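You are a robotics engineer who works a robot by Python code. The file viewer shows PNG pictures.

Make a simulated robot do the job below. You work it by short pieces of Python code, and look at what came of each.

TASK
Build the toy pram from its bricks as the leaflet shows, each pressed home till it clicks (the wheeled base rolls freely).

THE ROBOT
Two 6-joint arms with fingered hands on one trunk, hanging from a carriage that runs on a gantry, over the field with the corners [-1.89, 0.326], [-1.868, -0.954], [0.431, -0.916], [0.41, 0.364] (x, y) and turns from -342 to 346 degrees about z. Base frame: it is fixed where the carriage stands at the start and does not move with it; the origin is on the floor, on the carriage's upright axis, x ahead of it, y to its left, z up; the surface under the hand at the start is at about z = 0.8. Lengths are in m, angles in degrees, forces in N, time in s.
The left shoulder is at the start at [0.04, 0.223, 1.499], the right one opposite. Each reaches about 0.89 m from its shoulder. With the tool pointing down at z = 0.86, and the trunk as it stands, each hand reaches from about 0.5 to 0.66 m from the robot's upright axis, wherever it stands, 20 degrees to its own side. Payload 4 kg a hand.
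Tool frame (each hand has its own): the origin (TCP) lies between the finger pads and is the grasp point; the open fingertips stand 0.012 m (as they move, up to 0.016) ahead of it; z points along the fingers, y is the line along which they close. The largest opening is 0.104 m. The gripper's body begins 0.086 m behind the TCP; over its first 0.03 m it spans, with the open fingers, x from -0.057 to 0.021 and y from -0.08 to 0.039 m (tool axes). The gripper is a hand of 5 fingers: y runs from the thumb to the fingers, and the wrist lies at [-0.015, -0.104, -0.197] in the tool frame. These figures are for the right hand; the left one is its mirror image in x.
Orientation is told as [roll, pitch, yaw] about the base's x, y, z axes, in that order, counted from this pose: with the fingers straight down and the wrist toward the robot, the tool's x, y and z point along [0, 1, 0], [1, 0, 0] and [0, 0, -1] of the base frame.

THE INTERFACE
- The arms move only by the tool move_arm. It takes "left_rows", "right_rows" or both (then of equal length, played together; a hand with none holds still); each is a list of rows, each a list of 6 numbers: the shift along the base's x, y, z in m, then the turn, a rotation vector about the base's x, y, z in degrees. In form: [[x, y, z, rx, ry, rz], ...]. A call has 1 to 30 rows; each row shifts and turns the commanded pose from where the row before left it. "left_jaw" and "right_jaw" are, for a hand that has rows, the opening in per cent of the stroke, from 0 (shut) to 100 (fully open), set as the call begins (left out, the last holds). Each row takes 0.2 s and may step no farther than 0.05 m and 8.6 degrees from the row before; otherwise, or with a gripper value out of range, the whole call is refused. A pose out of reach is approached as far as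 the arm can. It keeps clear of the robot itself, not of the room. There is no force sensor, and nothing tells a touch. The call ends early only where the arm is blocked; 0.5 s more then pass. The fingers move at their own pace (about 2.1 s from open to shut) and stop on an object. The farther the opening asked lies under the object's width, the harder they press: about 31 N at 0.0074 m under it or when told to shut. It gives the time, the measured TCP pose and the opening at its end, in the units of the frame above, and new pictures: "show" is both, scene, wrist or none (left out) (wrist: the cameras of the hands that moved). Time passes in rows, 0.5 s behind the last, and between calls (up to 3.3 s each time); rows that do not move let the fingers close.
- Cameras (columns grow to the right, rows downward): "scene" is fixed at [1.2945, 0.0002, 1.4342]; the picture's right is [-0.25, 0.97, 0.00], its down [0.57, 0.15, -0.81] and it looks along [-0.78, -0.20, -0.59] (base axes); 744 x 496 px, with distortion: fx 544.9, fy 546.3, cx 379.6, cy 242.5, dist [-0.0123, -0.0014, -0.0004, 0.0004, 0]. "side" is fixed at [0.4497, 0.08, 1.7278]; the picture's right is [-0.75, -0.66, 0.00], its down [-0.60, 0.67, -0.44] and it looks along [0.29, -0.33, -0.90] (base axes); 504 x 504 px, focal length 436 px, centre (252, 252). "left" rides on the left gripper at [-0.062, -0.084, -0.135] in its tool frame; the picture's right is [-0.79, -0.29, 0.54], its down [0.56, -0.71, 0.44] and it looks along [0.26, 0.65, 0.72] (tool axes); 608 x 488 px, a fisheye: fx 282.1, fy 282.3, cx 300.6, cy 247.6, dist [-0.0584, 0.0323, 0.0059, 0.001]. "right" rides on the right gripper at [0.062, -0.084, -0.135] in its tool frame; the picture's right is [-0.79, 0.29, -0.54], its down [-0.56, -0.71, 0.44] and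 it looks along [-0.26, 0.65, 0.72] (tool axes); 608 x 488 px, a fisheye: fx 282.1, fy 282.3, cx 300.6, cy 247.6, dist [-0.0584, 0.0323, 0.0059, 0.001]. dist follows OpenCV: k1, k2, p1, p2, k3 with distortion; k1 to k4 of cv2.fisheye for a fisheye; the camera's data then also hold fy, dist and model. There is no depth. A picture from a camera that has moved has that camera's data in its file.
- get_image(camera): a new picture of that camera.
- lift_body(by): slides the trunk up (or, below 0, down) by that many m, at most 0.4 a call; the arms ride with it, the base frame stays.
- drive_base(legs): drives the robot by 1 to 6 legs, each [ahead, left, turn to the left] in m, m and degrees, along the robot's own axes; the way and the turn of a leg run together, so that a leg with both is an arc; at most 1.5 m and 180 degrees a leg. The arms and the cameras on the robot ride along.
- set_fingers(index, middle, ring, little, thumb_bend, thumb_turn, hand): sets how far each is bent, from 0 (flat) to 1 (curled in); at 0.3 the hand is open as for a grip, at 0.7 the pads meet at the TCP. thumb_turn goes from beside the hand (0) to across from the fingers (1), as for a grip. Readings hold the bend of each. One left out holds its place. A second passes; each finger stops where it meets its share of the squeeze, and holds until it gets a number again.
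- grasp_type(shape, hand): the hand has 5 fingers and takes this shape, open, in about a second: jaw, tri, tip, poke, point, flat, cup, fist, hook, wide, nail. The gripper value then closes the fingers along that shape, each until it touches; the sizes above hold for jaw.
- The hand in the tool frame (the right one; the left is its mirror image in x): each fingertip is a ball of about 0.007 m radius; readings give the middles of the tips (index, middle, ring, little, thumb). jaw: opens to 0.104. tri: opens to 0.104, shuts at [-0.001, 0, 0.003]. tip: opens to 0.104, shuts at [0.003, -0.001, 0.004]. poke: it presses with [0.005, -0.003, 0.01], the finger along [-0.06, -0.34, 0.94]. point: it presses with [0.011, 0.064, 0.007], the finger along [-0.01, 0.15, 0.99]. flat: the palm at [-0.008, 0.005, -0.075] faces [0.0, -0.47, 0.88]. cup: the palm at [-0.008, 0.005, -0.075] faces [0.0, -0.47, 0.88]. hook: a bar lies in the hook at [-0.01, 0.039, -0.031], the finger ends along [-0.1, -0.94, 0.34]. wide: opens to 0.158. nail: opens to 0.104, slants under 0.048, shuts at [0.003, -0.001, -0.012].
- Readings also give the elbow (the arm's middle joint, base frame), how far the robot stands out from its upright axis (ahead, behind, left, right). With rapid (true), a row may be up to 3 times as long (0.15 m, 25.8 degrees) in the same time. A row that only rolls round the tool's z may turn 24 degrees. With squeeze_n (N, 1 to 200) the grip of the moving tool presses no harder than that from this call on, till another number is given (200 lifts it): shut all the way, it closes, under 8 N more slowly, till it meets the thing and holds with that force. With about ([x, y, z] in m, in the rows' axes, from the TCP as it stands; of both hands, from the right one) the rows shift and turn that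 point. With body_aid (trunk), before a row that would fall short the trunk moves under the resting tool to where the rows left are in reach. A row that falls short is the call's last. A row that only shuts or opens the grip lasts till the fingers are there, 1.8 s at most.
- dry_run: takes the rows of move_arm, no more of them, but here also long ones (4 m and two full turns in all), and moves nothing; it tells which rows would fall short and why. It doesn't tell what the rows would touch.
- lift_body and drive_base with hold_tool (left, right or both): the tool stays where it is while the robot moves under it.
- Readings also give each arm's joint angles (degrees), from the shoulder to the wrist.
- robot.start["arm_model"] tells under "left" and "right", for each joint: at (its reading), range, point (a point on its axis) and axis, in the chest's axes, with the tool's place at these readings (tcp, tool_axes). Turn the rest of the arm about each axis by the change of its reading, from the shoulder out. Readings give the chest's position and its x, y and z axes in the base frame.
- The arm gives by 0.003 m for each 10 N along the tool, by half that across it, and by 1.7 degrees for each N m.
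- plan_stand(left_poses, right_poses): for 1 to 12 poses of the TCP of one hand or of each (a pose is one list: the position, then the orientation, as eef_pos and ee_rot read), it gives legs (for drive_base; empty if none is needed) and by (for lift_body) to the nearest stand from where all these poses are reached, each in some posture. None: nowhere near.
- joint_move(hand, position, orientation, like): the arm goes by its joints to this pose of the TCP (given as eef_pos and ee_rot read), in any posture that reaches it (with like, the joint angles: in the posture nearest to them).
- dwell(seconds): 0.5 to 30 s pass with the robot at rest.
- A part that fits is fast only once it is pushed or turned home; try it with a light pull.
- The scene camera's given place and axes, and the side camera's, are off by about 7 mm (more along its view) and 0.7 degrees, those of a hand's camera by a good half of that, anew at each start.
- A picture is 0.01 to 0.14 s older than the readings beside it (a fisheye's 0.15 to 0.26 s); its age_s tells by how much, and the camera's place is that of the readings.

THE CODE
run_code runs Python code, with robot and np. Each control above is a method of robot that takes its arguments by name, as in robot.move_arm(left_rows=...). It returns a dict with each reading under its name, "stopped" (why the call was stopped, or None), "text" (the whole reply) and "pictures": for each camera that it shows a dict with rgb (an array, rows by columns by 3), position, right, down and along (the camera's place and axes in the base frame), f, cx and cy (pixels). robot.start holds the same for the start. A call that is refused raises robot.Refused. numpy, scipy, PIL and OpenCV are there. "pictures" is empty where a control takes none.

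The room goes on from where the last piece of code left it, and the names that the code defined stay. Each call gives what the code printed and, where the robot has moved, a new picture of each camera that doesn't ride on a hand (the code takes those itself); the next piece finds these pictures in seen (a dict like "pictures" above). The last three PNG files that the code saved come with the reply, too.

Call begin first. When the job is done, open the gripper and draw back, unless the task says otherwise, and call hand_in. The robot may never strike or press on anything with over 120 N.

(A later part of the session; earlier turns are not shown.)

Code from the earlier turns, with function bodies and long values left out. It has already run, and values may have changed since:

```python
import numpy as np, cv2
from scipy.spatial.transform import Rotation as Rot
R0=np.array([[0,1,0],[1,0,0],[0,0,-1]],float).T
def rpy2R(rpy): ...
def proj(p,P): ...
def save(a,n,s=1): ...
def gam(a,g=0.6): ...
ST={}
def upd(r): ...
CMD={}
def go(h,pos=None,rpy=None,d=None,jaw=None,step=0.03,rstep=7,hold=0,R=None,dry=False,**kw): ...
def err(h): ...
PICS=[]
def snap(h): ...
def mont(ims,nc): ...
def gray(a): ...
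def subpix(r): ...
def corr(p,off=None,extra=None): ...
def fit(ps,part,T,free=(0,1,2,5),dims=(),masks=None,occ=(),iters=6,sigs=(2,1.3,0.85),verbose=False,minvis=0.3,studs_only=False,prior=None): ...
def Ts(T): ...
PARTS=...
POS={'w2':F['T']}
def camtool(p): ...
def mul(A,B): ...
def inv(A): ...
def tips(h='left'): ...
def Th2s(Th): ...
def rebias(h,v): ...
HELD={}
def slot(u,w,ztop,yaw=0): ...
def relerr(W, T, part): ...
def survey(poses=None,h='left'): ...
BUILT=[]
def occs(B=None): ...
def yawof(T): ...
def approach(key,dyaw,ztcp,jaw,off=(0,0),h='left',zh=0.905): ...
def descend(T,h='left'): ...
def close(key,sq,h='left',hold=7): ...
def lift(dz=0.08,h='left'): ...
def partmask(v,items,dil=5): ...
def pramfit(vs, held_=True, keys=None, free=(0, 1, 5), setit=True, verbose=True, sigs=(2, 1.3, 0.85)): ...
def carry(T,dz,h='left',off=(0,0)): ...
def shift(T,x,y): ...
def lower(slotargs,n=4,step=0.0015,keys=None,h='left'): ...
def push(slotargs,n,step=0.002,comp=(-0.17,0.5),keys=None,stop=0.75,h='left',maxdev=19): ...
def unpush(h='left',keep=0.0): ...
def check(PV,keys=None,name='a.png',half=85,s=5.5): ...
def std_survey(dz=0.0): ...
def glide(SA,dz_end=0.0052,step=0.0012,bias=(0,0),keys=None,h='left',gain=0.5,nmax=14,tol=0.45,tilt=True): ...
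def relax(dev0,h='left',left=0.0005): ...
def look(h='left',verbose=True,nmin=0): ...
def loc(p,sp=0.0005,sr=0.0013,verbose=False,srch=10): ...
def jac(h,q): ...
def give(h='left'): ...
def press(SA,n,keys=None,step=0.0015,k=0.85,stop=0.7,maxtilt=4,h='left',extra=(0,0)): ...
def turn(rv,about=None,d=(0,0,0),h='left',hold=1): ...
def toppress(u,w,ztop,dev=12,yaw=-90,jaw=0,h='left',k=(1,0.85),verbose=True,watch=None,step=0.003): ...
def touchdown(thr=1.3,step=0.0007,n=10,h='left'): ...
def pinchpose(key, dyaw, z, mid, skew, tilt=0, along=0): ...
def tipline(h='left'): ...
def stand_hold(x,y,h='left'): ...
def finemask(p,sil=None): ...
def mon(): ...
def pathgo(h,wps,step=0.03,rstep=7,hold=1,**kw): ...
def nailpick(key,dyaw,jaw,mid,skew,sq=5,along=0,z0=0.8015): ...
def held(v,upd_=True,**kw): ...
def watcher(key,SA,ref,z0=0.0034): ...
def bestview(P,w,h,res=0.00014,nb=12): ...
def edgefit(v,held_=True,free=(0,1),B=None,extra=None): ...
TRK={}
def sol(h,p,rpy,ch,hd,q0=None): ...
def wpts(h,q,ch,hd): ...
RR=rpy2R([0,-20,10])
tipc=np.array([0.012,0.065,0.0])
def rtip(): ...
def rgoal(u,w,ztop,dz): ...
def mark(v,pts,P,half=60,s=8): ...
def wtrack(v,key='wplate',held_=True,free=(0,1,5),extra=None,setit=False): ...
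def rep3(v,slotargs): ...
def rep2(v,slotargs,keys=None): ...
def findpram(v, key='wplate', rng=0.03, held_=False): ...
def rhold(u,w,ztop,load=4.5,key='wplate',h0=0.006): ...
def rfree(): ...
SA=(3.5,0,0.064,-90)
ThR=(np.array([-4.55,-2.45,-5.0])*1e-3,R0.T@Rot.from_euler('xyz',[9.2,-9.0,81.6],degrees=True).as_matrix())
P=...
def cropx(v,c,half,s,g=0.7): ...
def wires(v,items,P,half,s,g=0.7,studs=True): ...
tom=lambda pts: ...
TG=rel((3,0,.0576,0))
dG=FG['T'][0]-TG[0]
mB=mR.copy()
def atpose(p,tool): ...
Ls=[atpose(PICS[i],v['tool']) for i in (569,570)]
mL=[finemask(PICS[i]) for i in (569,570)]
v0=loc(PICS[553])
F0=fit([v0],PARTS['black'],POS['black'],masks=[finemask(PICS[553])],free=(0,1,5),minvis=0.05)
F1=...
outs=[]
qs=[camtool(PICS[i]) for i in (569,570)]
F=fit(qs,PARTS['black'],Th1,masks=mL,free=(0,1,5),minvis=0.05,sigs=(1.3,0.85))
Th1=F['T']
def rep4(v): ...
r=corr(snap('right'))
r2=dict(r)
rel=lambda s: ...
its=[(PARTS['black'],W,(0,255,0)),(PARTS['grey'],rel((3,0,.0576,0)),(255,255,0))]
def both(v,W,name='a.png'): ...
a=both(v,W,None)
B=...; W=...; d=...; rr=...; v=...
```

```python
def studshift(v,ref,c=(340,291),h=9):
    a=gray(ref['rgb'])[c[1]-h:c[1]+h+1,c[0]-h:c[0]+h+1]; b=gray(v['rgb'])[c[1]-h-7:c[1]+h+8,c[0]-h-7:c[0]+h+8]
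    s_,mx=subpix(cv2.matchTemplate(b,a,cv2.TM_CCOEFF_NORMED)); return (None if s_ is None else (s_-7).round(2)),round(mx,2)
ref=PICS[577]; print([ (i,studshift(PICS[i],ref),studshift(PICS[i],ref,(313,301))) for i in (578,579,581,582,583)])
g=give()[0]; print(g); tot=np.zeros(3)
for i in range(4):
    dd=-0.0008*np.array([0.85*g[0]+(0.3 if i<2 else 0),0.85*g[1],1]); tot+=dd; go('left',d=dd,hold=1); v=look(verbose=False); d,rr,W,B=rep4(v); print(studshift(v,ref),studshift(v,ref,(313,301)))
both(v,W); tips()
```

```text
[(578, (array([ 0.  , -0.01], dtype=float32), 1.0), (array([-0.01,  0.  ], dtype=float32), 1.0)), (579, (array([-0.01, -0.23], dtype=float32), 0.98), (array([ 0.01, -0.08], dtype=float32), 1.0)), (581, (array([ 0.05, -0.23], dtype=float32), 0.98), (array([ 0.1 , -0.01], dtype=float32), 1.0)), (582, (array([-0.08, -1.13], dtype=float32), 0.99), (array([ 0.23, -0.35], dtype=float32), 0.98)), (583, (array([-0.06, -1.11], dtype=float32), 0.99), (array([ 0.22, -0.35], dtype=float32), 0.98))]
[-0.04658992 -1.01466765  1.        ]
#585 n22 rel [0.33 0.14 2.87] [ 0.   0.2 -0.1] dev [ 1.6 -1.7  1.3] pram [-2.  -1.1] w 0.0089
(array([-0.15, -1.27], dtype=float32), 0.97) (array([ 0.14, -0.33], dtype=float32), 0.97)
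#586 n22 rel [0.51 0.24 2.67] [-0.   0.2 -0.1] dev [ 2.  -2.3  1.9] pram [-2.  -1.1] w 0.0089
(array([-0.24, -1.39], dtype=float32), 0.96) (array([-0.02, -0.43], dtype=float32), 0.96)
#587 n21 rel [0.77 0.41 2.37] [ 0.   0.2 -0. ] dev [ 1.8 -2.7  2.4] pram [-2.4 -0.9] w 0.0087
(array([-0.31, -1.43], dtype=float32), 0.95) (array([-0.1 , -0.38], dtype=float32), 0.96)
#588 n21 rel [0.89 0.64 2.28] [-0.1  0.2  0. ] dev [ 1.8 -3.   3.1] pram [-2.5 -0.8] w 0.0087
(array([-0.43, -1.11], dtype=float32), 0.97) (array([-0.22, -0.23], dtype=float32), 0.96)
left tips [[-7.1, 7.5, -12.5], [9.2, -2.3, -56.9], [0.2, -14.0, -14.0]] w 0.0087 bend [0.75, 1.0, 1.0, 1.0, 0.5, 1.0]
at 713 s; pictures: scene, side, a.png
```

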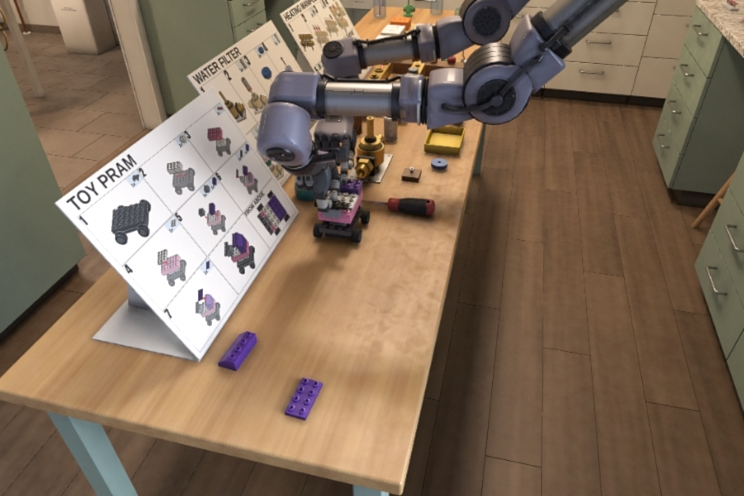

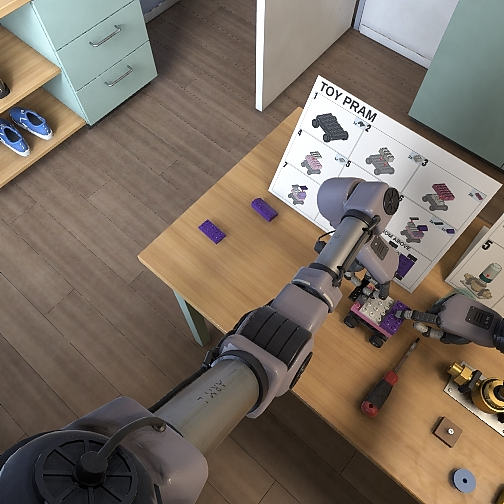

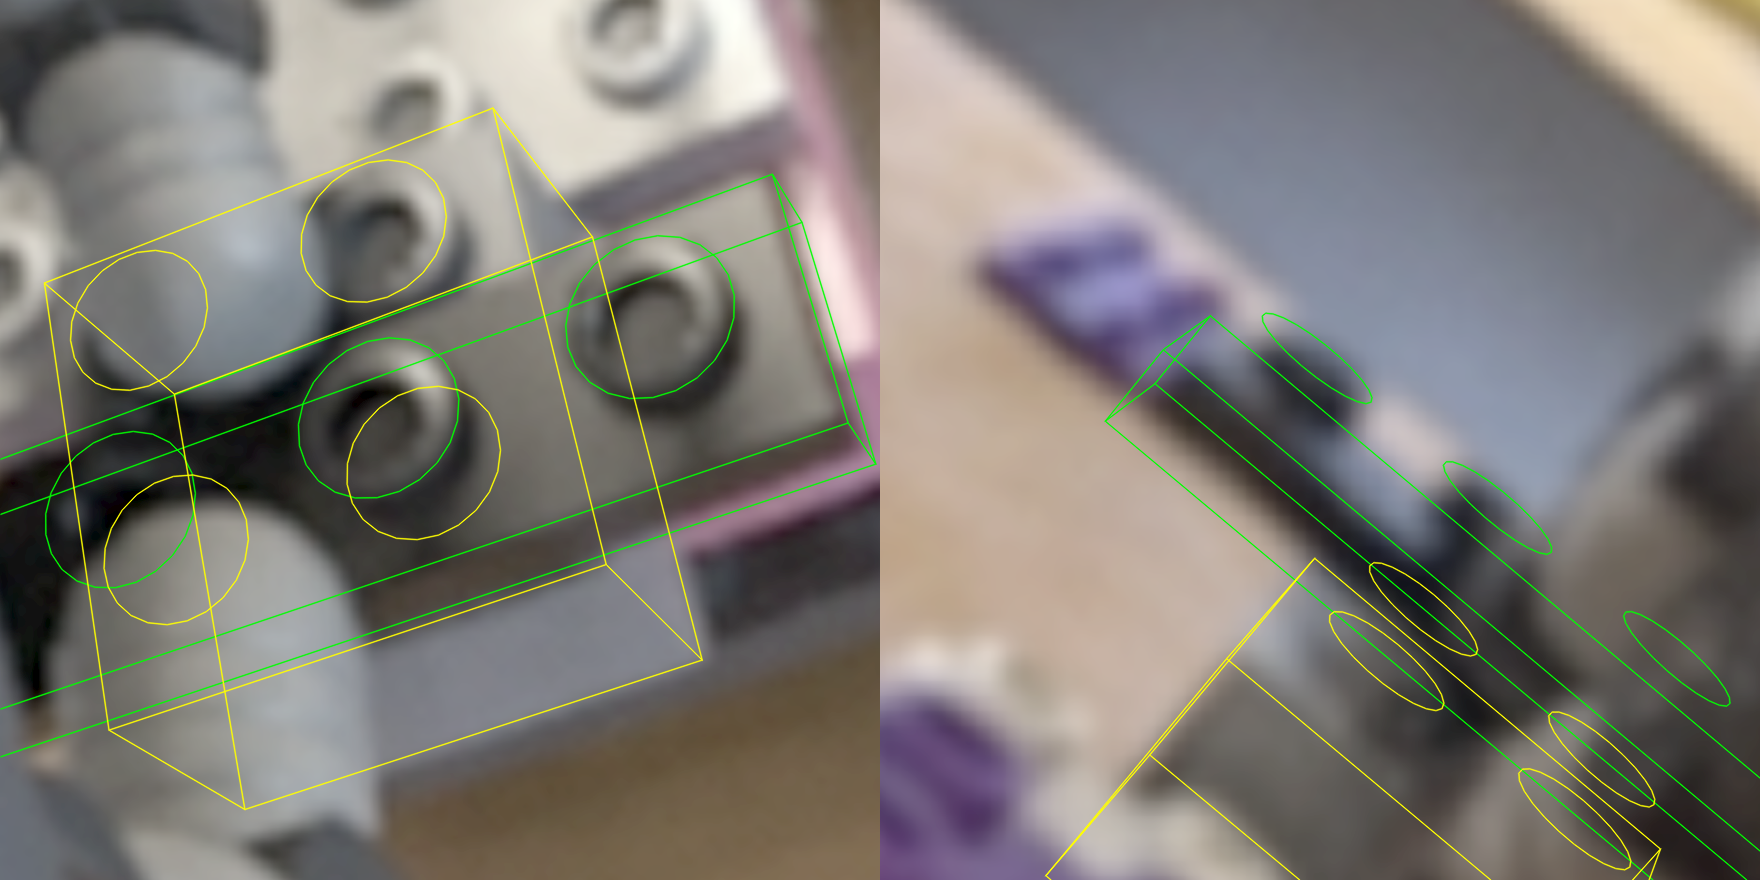

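```python
for i in range(4):
    dd=-0.0008*np.array([0.85*g[0]+0.15,0.85*g[1],1]); tot+=dd; go('left',d=dd,hold=1); v=look(verbose=False); d,rr,W,B=rep4(v); print(studshift(v,ref),studshift(v,ref,(313,301)))
    if d[2]<0.2: break
both(v,W); tips(); print(err('right'))
```

```text
#590 n21 rel [0.57 0.86 0.33] [-0.1  0.2 -0. ] dev [ 1.8 -3.7  2. ] pram [-2.2 -1.1] w 0.0087
(array([-0.74, -0.8 ], dtype=float32), 0.97) (array([-0.6 , -0.15], dtype=float32), 0.96)
#591 n21 rel [ 0.79  1.34 -0.31] [-0.2  0.2 -0. ] dev [ 1.6 -3.9  2.1] pram [-2.7 -1. ] w 0.0088
(array([-1.01, -0.34], dtype=float32), 0.98) (array([-0.98,  0.17], dtype=float32), 0.98)
left tips [[-7.1, 7.5, -12.5], [9.2, -2.3, -56.9], [0.2, -14.0, -14.0]] w 0.0088 bend [0.75, 1.0, 1.0, 1.0, 0.5, 1.0]
(array([ 0.3, -2.8,  9.7]), array([ 0.52, -2.34,  0.74]))
at 715 s; pictures: scene, side, a.png
```

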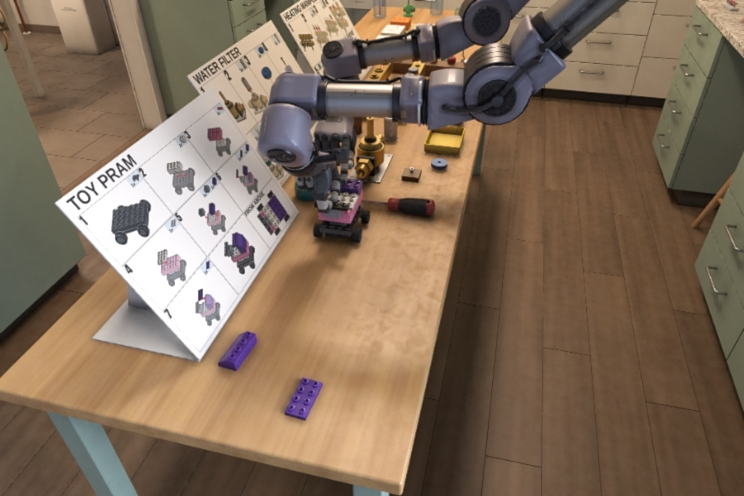

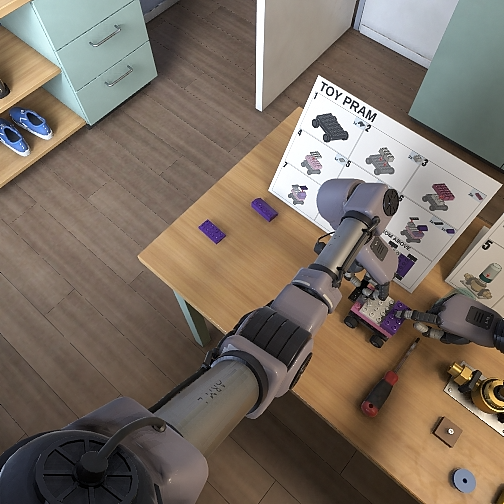

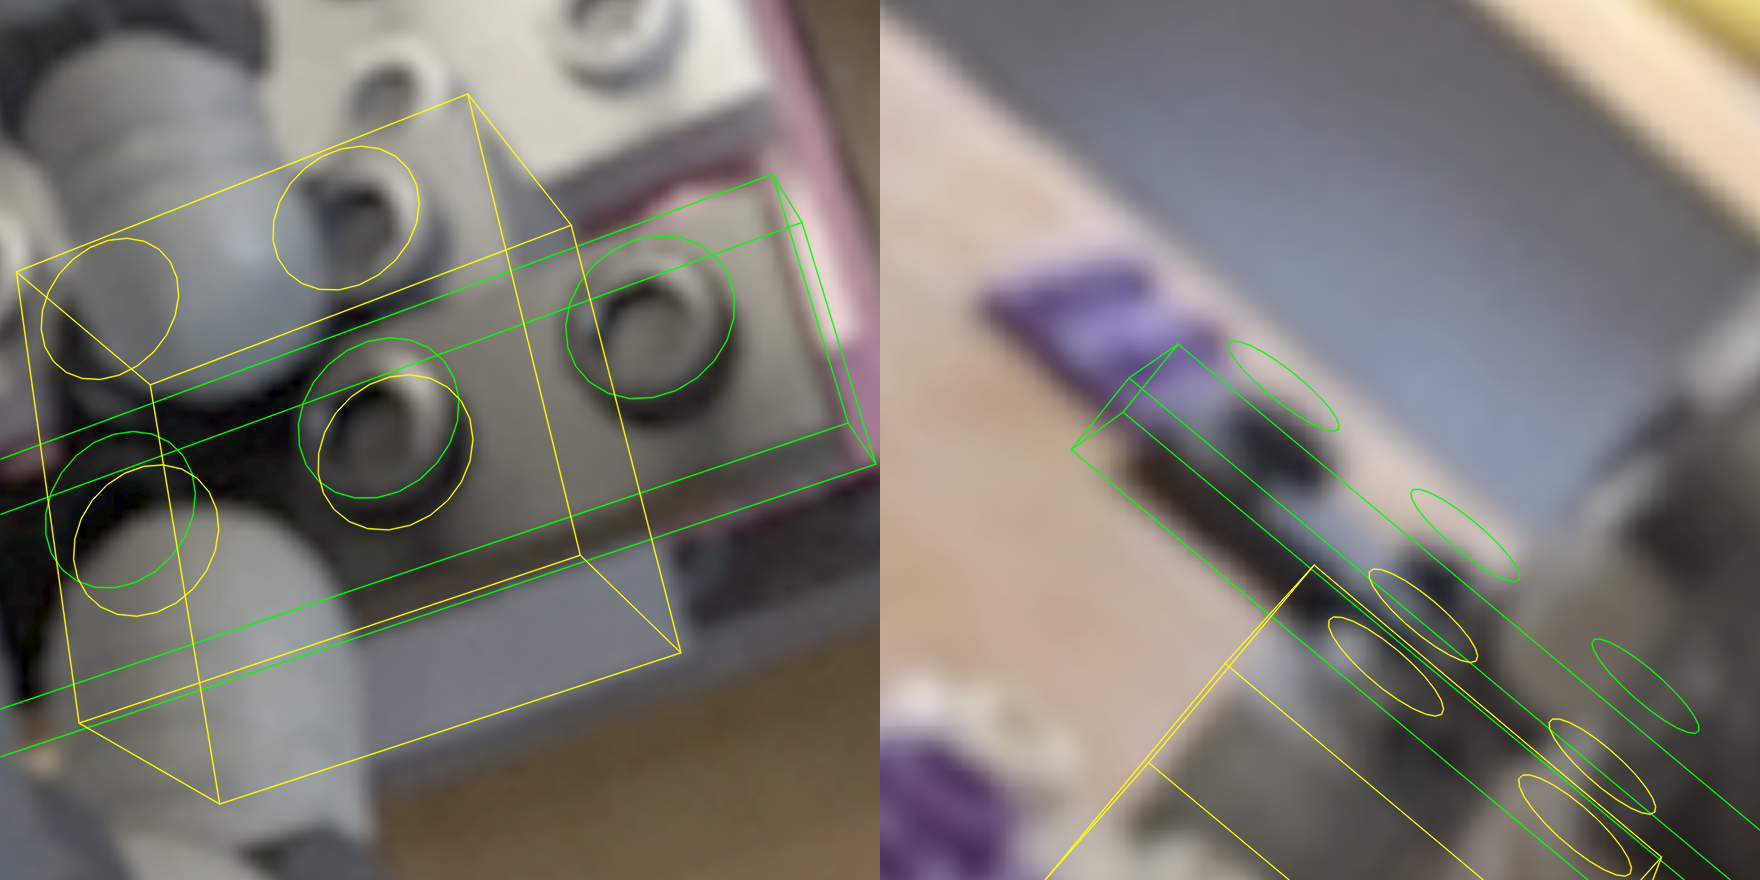

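```python
v=relax([1.4,-1.0,0.1],left=0.0008); rep4(v)
go('left',jaw=23,hold=3); go('left',d=[0,0,0.012],step=0.003); go('left',d=[0,0,0.025],step=0.01)
BUILT.append(('black',)+SA); POS['base']=TRK.pop('B')
print(err('right'),ST['right_bend'])
PV=survey([([0.55,-0.32,0.93],[0,0,-135]),([0.555,-0.30,0.925],[0,0,-90]),([0.565,-0.25,0.915],[-25,0,-90])]); check(PV,keys=['wplate','grey','black'],half=100,s=4.5)
```

```text
#594 n=21 tool [ 496.8 -310.8  888.2] [  -8.17   -0.48 -170.46] dev [ 1.5 -1.2  1. ] [-0.46  0.15 -0.27] w 0.0085
#594 n21 rel [ 0.74  1.14 -0.2 ] [ 0.   0.2 -0.1] dev [ 1.5 -1.2  1. ] pram [-2.6 -1. ] w 0.0085
(array([ 0.6, -2.7,  9.6]), array([ 0.48, -2.15,  0.44])) [0.29, 1.0, 1.0, 1.0, 0.98, 0.87]
pram [ 444.14 -308.19  830.  ] [0.   0.   2.04]
   wplate off [-0.67 -0.21 -0.33] [-0.2  -0.16  0.03] sd [0.06 0.07 0.1 ] 3
   grey off [ 0.64 -0.28 -0.14] [-0.17  0.42  0.19] sd [0.12 0.16 0.25] 3
   black off [ 0.97 -0.27 -0.83] [-0.2   0.79 -0.21] sd [0.1  0.15 0.23] 3
at 727 s; pictures: scene, side, a.png
```

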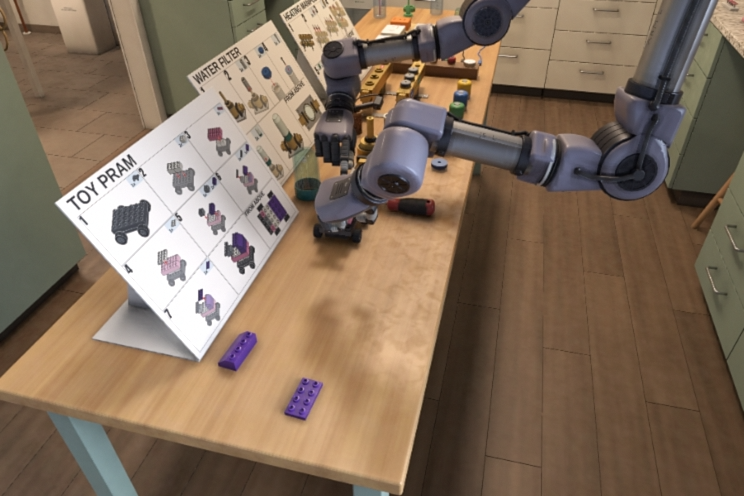

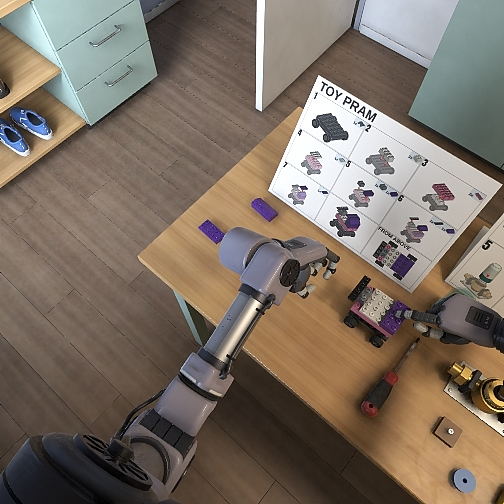

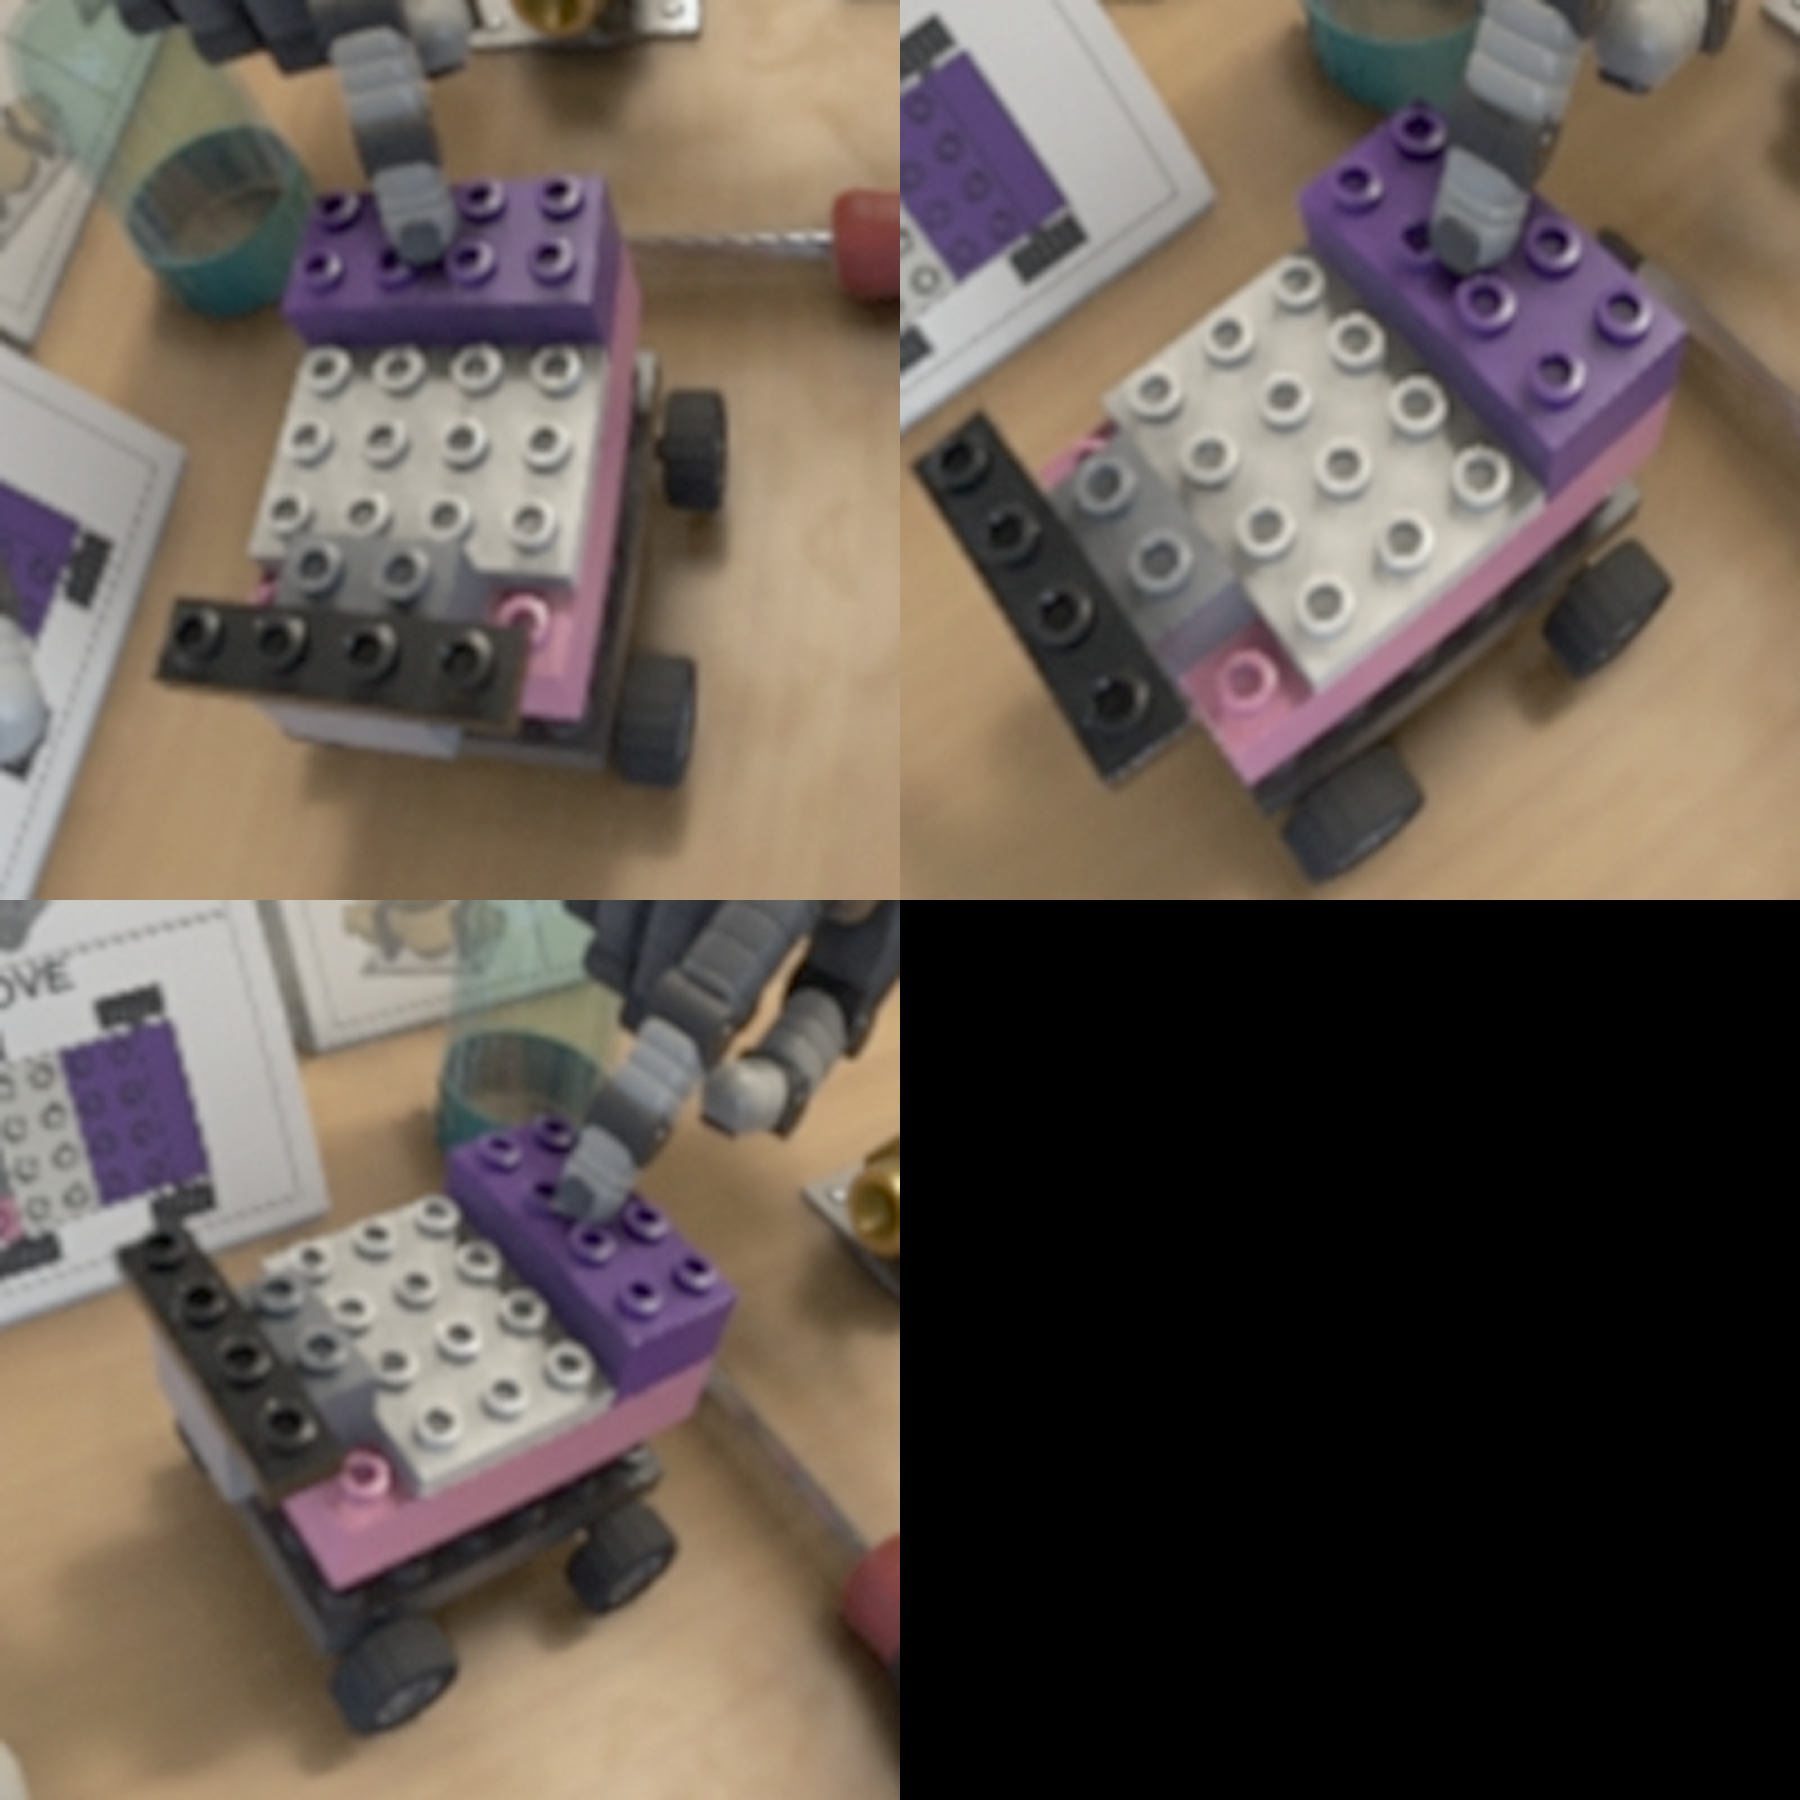

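```python
print([(x['n'],x['e'].round(1)) for x in PV])
for x in PV:
    m=finemask(x['raw']); O=occs(); s=''
    for j,(k,u,w,z,y) in enumerate(BUILT):
        if k in('wplate','pbrick','grey','black'):
            T=slot(u,w,z,y); F=fit([x],PARTS[k],T,masks=[m],studs_only=True,free=(0,1),occ=[o for i,o in enumerate(O) if i!=j],minvis=0.1); s+=f" {k} {((F['T'][0]-T[0])*1e3)[:2].round(2)}"
    print(s)
go('right',d=[0.0008,-0.0012,0.003],step=0.0006); rfree(); v=look(); print(Ts(findpram(v)))
go('right',d=[0,0,0.03]); go('right',[0.22,-0.31,1.02],[0,-10,-20]); go('right',[0.10,-0.25,1.04],[0,0,-78])
b=POS['base'][0]-[0.445,-0.307,0.83]
PV=survey([(np.array(p)+b,r) for p,r in (([0.555,-0.30,0.925],[0,0,-90]),([0.545,-0.335,0.925],[0,0,-130]),([0.555,-0.25,0.92],[-20,0,-65]),([0.56,-0.24,0.90],[-35,0,-90]))]); check(PV,half=95,s=4.8)
```

```text
[(54, array([-1.5, -0.1,  0.4,  0.9, -0.9,  0.2])), (85, array([-0. , -0.9, -0.2, -0. , -2.1, -1.7])), (130, array([-0.5,  0.1,  0.1, -0.6, -0.6, -0.2]))]
 wplate [-0.2  -0.21] pbrick [-0.06  0.34] grey [-0.42  0.52] black [0.11 1.52]
 wplate [-0.66  0.03] pbrick [-0.62  0.03] grey [ 0.66 -0.17] black [0.88 0.29]
 wplate [-0.82 -0.14] pbrick [-0.94  0.94] grey [ 0.3  -0.37] black [1.22 0.59]
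#598 n=128 tool [ 566.5 -247.7  915.2] [-24.74  -0.15 -90.09] dev [1.5 2.3 0.2] [-0.15 -0.26 -0.09] w 0.0245
coarse (np.float64(24.57785498061709), np.float64(-0.001999999999999974))
[ 442.28 -308.34  830.  ] [0.   0.   2.45]
pram [ 442.52 -308.55  830.  ] [0.   0.   2.49]
   base off [-1.28  0.14  0.02] [-0.15 -1.36 -0.97] sd [0.42 0.46 0.84] 2
   w2 off [0. 0. 0.] [0. 0. 0.] sd [3. 3. 3.] 0
   w1 off [0. 0. 0.] [0. 0. 0.] sd [3. 3. 3.] 0
   pink1 off [0. 0. 0.] [0. 0. 0.] sd [3. 3. 3.] 0
   pink2 off [-0.67 -0.41 -0.64] [-0.51 -0.42  0.63] sd [0.23 0.5  0.81] 3
   wplate off [-0.36  0.17  0.38] [-0.05 -0.19  0.12] sd [0.06 0.07 0.1 ] 4
   pbrick off [-0.45  0.21  0.29] [ 0.04  0.28 -0.02] sd [0.08 0.07 0.11] 4
   grey off [ 0.72 -0.2   0.15] [-0.22  0.81 -0.13] sd [0.1  0.13 0.23] 4
   black off [ 1.09 -0.1  -0.58] [-0.08  0.01 -0.23] sd [0.08 0.12 0.19] 4
at 746 s; pictures: scene, side, a.png
```

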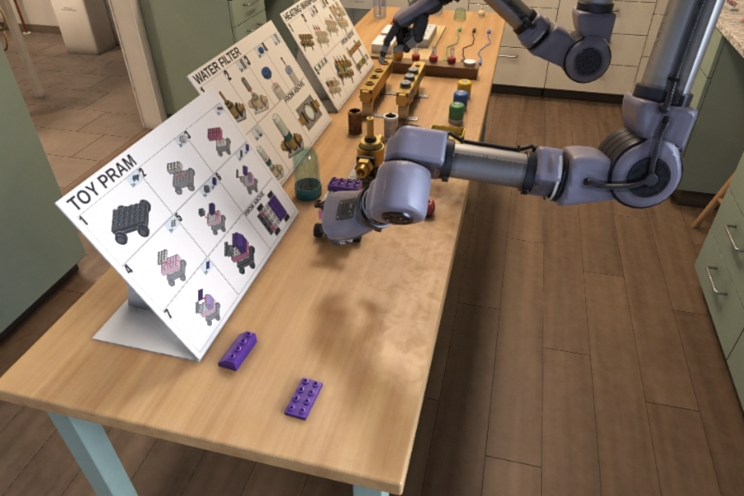

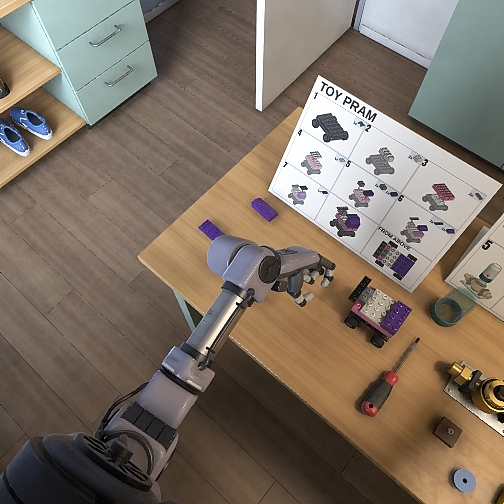

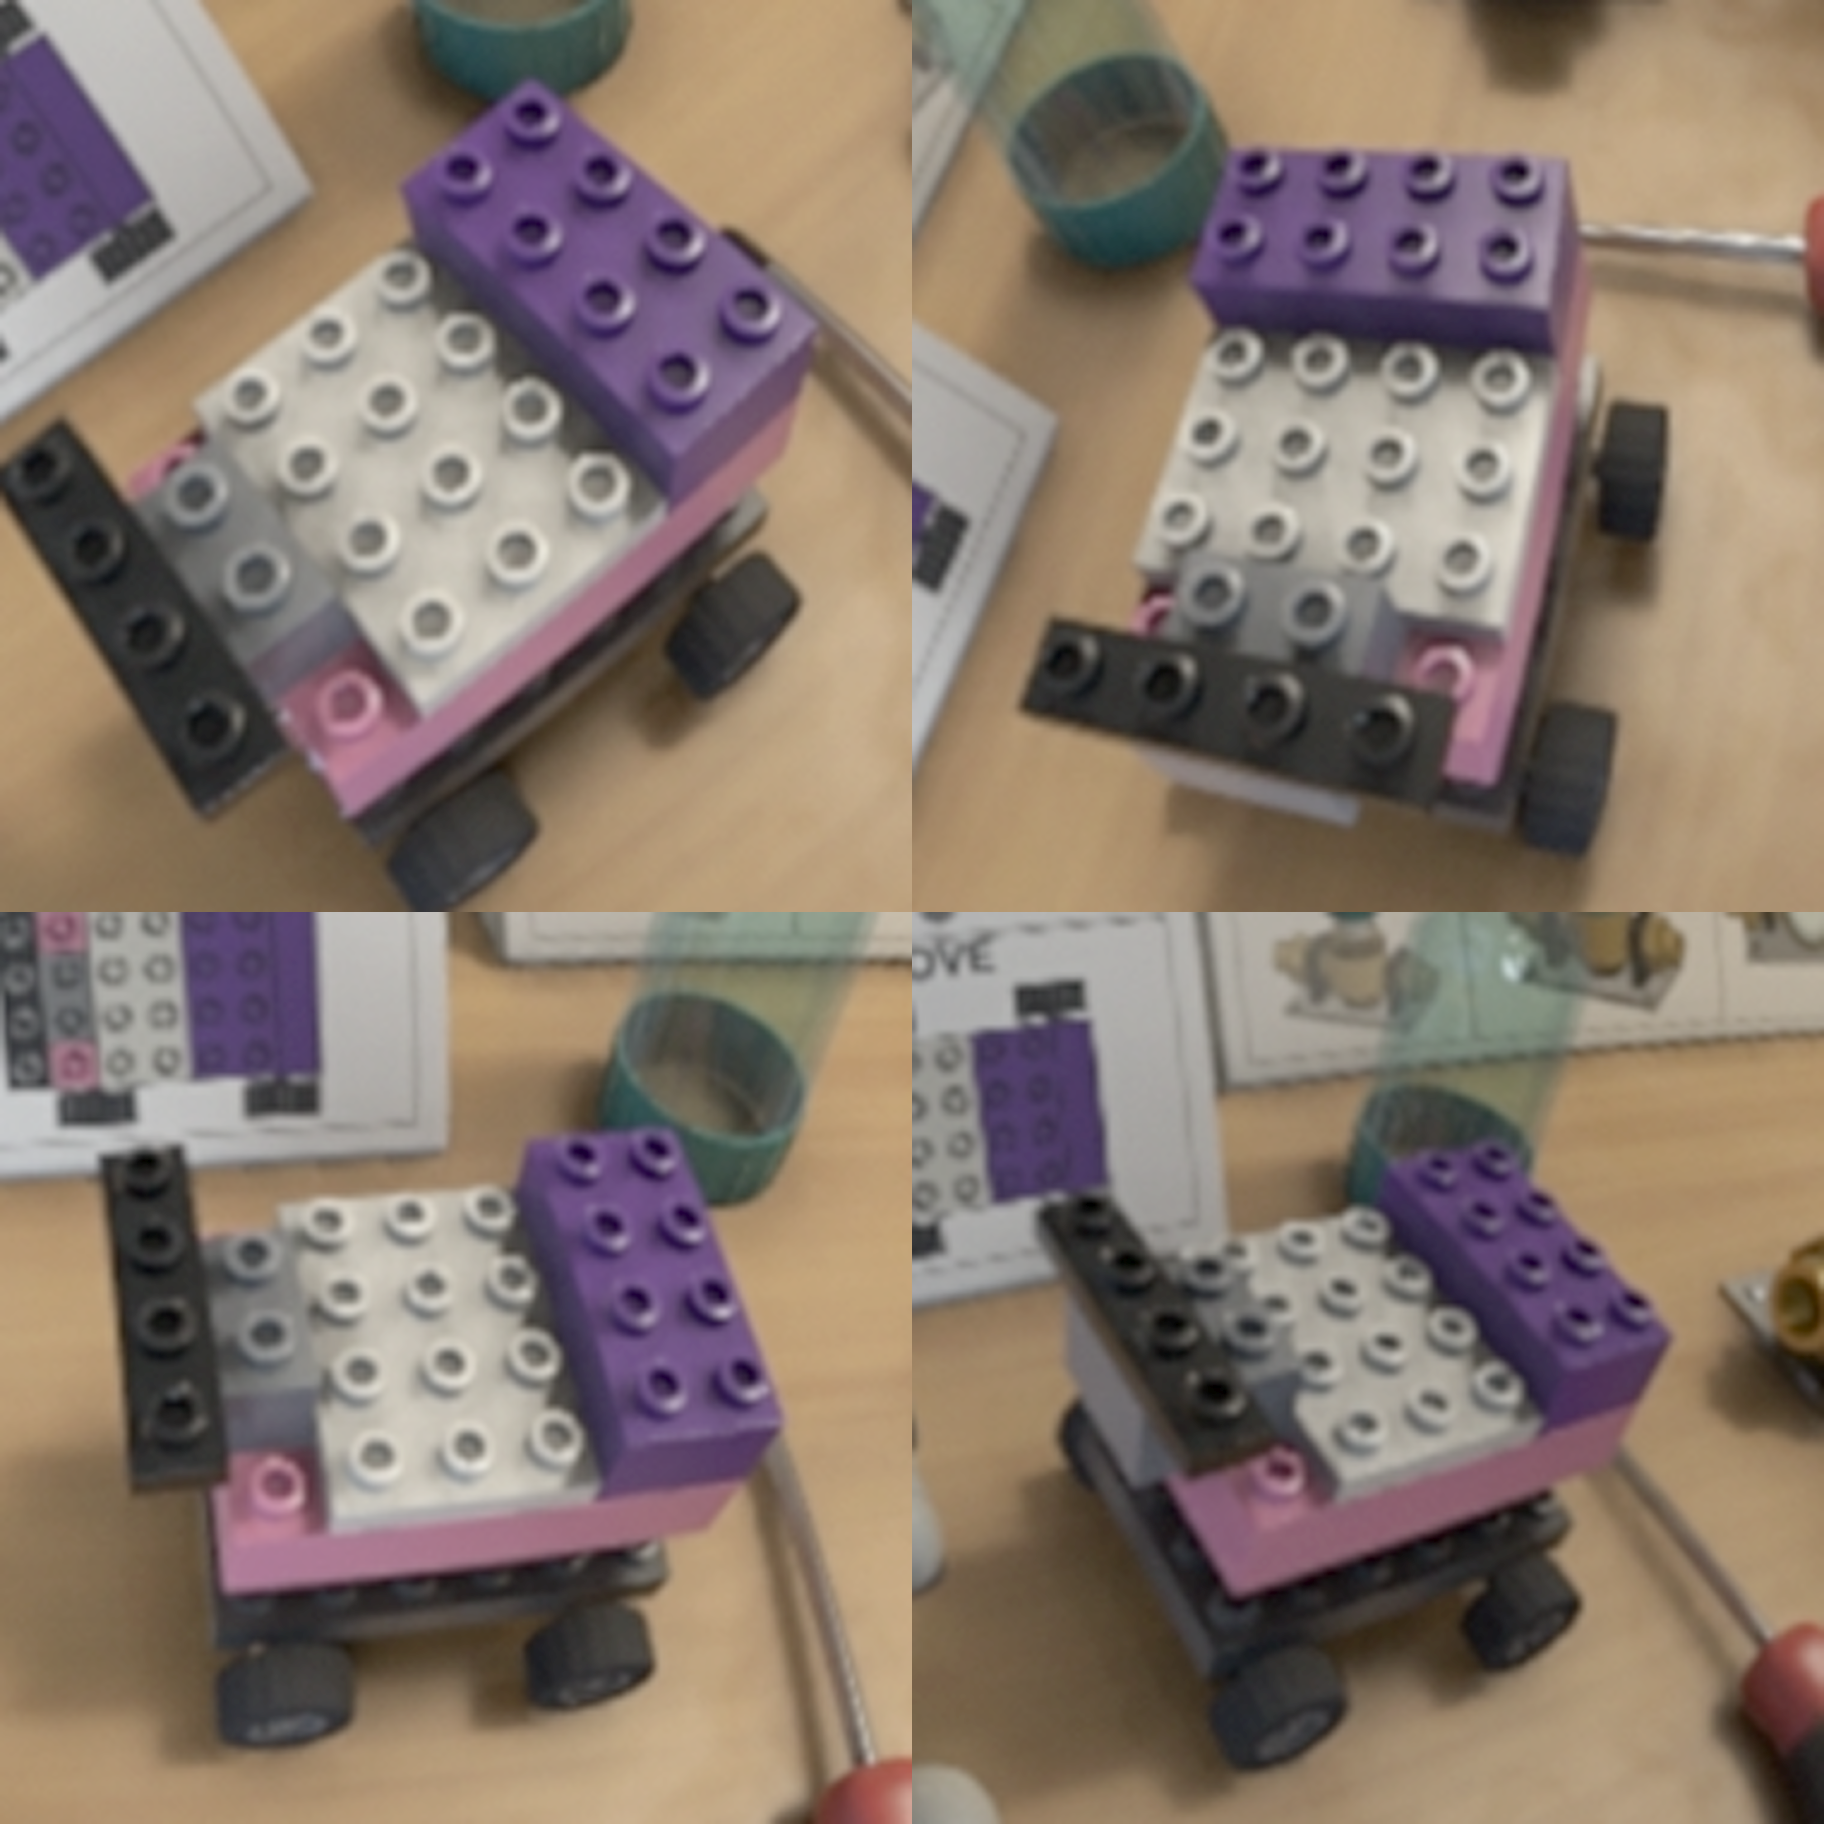

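```python
POS['base']=pramfit(PV,held_=False,keys=['wplate','pbrick'],verbose=False); print(Ts(POS['base']))
src='''
def rhold(u,w,ztop,load=4.5,key='wplate',h0=0.006):
    TRK.clear(); g=rgoal(u,w,ztop,h0); go('right',g+[0,0,0.012],R=RR,hold=0,step=0.02); go('right',g,R=RR,hold=2,step=0.004)
    zs=[]; tot=np.zeros(3); gv=give('right')[0]; zt=slot(u,w,ztop)[0][2]+0.0078; ec=err('right')[0]
    for i in range(14):
        over=zt-(CMD['right'][0]+RR@tipc)[2]
        d=np.array([0,0,-0.0015]) if over<-0.0002 else -0.0015*np.array([0.7*gv[0],0.8*gv[1],1])
        go('right',d=d,hold=1)
        if over>=-0.0002: tot+=d
        v=look(verbose=False); B=wtrack(v,key,held_=False); TRK['B']=B; e=err('right')[0]
        print((rtip()*1e3).round(1),e.round(1),round(over*1e3,1),'pram',((B[0]-POS['base'][0])*1e3).round(2),round(yawof(B),2))
        if over*1e3+1.5>load+0.5: break
    POS['base']=TRK.pop('B'); HELD['rtot']=tot; return v
'''
open('lib36.py','w').write(src); exec(src)
go('left',[0.55,-0.29,0.93],[0,0,-90]); upd(robot.grasp_type(shape='poke',hand='left')); go('left',hold=2); tips(); print(ST['left_fingertips']); v=look(); rebias('left',v)
go('right',[0.22,-0.31,1.02],[0,-10,-20]); go('right',rgoal(-1.8,0,0.0576,0.06),R=RR,hold=1); print(give('right'))
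v=rhold(-1.75,0,0.0576,load=4.0); save(gam(v['rgb'],0.8),'a.png',1.5)
```

```text
[ 441.97 -308.55  830.  ] [0.   0.   2.51]
left tips [[-5.3, 0.1, 2.7], [10.2, -4.1, -46.6], [-6.2, -3.2, -41.3]] w 0.0001 bend [0.71, 0.93, 0.95, 0.96, 1.0, 1.0]
[[-0.0053, 0.0001, 0.0027], [0.0102, -0.0041, -0.0466], [0.0261, -0.0068, -0.0544], [0.042, -0.0096, -0.0626], [-0.0062, -0.0032, -0.0413]]
#603 n=103 tool [ 550.9 -285.6  929.3] [ -1.09  -0.11 -90.17] dev [ 0.9  4.4 -0.7] [-0.1   1.09 -0.17] w 0.0001
(array([ 0.44487887, -0.61283478,  1.        ]), np.float64(0.6570184117405319))
[ 410.4 -310.6  901.3] [-2.   0.7  2.3] -5.2 pram [0.02 0.09 0.  ] 2.41
[ 409.1 -310.4  899.1] [-3.3  0.9  1.6] -3.7 pram [0.08 0.06 0.  ] 2.45
[ 410.1 -310.5  897.8] [-2.3  0.8  1.8] -2.2 pram [-1.87  0.01  0.  ] 2.43
[ 410.4 -309.   897.1] [-3.   0.5  2.6] -0.7 pram [-1.35  0.03  0.  ] 2.45
[ 410.4 -309.3  896.3] [-1.9  0.1  2.5] 0.8 pram [-0.86  0.07  0.  ] 2.53
[ 411.7 -308.9  896.8] [-1.3 -0.8  3.7] 2.3 pram [-1.31  0.07  0.  ] 2.57
[ 409.9 -308.9  896.2] [-0.8 -1.7  5. ] 3.8 pram [-0.91  0.08  0.  ] 2.46
at 760 s; pictures: scene, side, a.png
```

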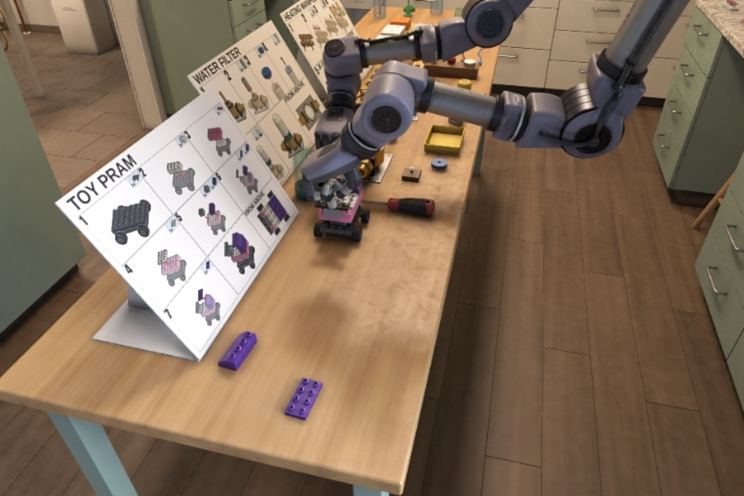

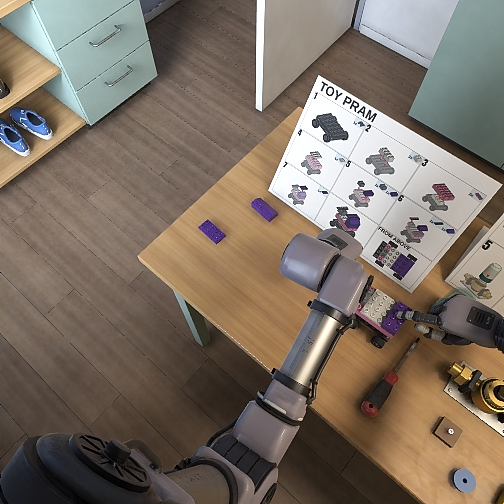

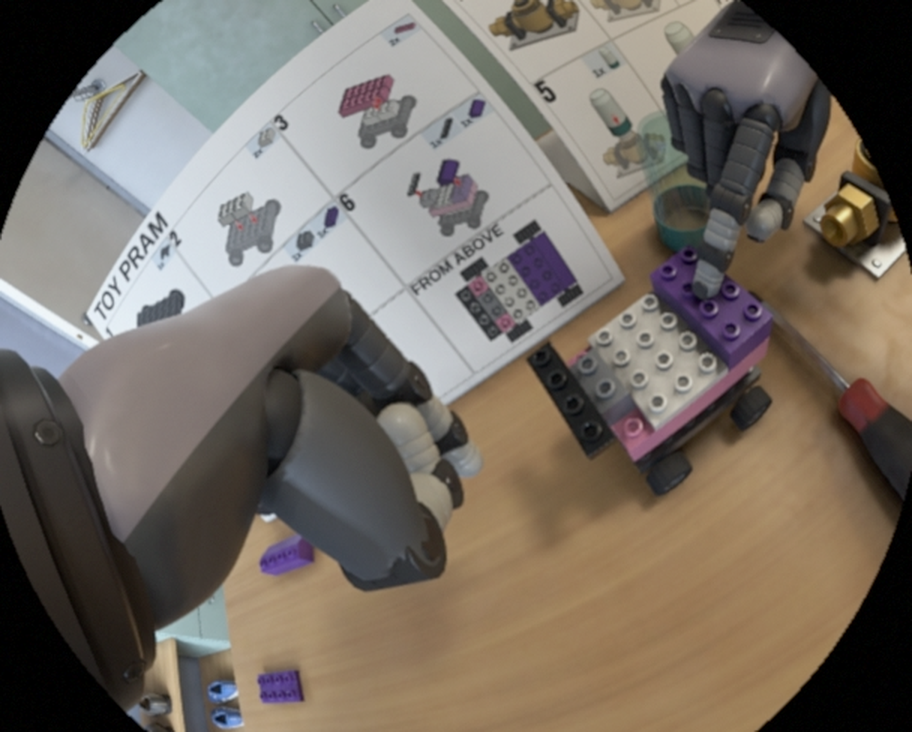

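```python
RP=rpy2R([0,0,-150]); tp=np.array([-0.0055,-0.0005,0.0])
def pgoal(u,w,z): c=slot(u,w,0)[0]-RP@tp; return np.array([c[0],c[1],z])
go('left',pgoal(2.42,0,0.93),R=RP,dry=True); go('left',pgoal(2.42,0,0.93),R=RP,hold=1); v=look(); rebias('left',v)
go('left',pgoal(2.42,0,0.912),R=RP,hold=2,step=0.006); v=look()
def lean(v):
    m=finemask(v['raw']); O=occs(); o={}
    for j,(k,u,w,z,y) in enumerate(BUILT):
        if k in('wplate','black'):
            T=slot(u,w,z,y)
            try: F=fit([v],PARTS[k],T,masks=[m],studs_only=True,free=(0,1),occ=[q for i,q in enumerate(O) if i!=j],minvis=0.03); o[k]=((F['T'][0]-T[0])*1e3)[:2]
            except Exception: o[k]=np.full(2,np.nan)
    return o['wplate'].round(2),(o['black']-o['wplate']).round(2)
print(lean(v)); lt=v['tool'][0]+v['tool'][1]@np.array(ST['left_fingertips'][0])
save(mark(v,[(lt,0.007)]+[(slot(2.5,w,0.062)[0],0.003) for w in(-.5,.5)],slot(2.5,0,0.062)[0]),'a.png'); save(gam(v['rgb'],0.8),'b.png',1.3)
```

```text
every row is in reach
left fingertips at the last pose, as now bent (base frame): [[0.479, -0.307, 0.928], [0.49, -0.318, 0.978], [0.501, -0.331, 0.986], [0.511, -0.343, 0.993], [0.481, -0.305, 0.972]]
#611 n=37 tool [ 482.7 -314.5  931.8] [   0.29   -0.22 -149.87] dev [ 0.6 -2.6  1.8] [-0.36  0.05  0.13] w 0.0001
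#612 n=39 tool [ 481.1 -311.7  911.3] [  -0.03    0.32 -150.24] dev [-0.9  0.2 -0.7] [ 0.18 -0.26 -0.24] w 0.0001
(array([-0.97, -0.45]), array([1.94, 0.47]))
at 764 s; pictures: scene, side, a.png, b.png
```

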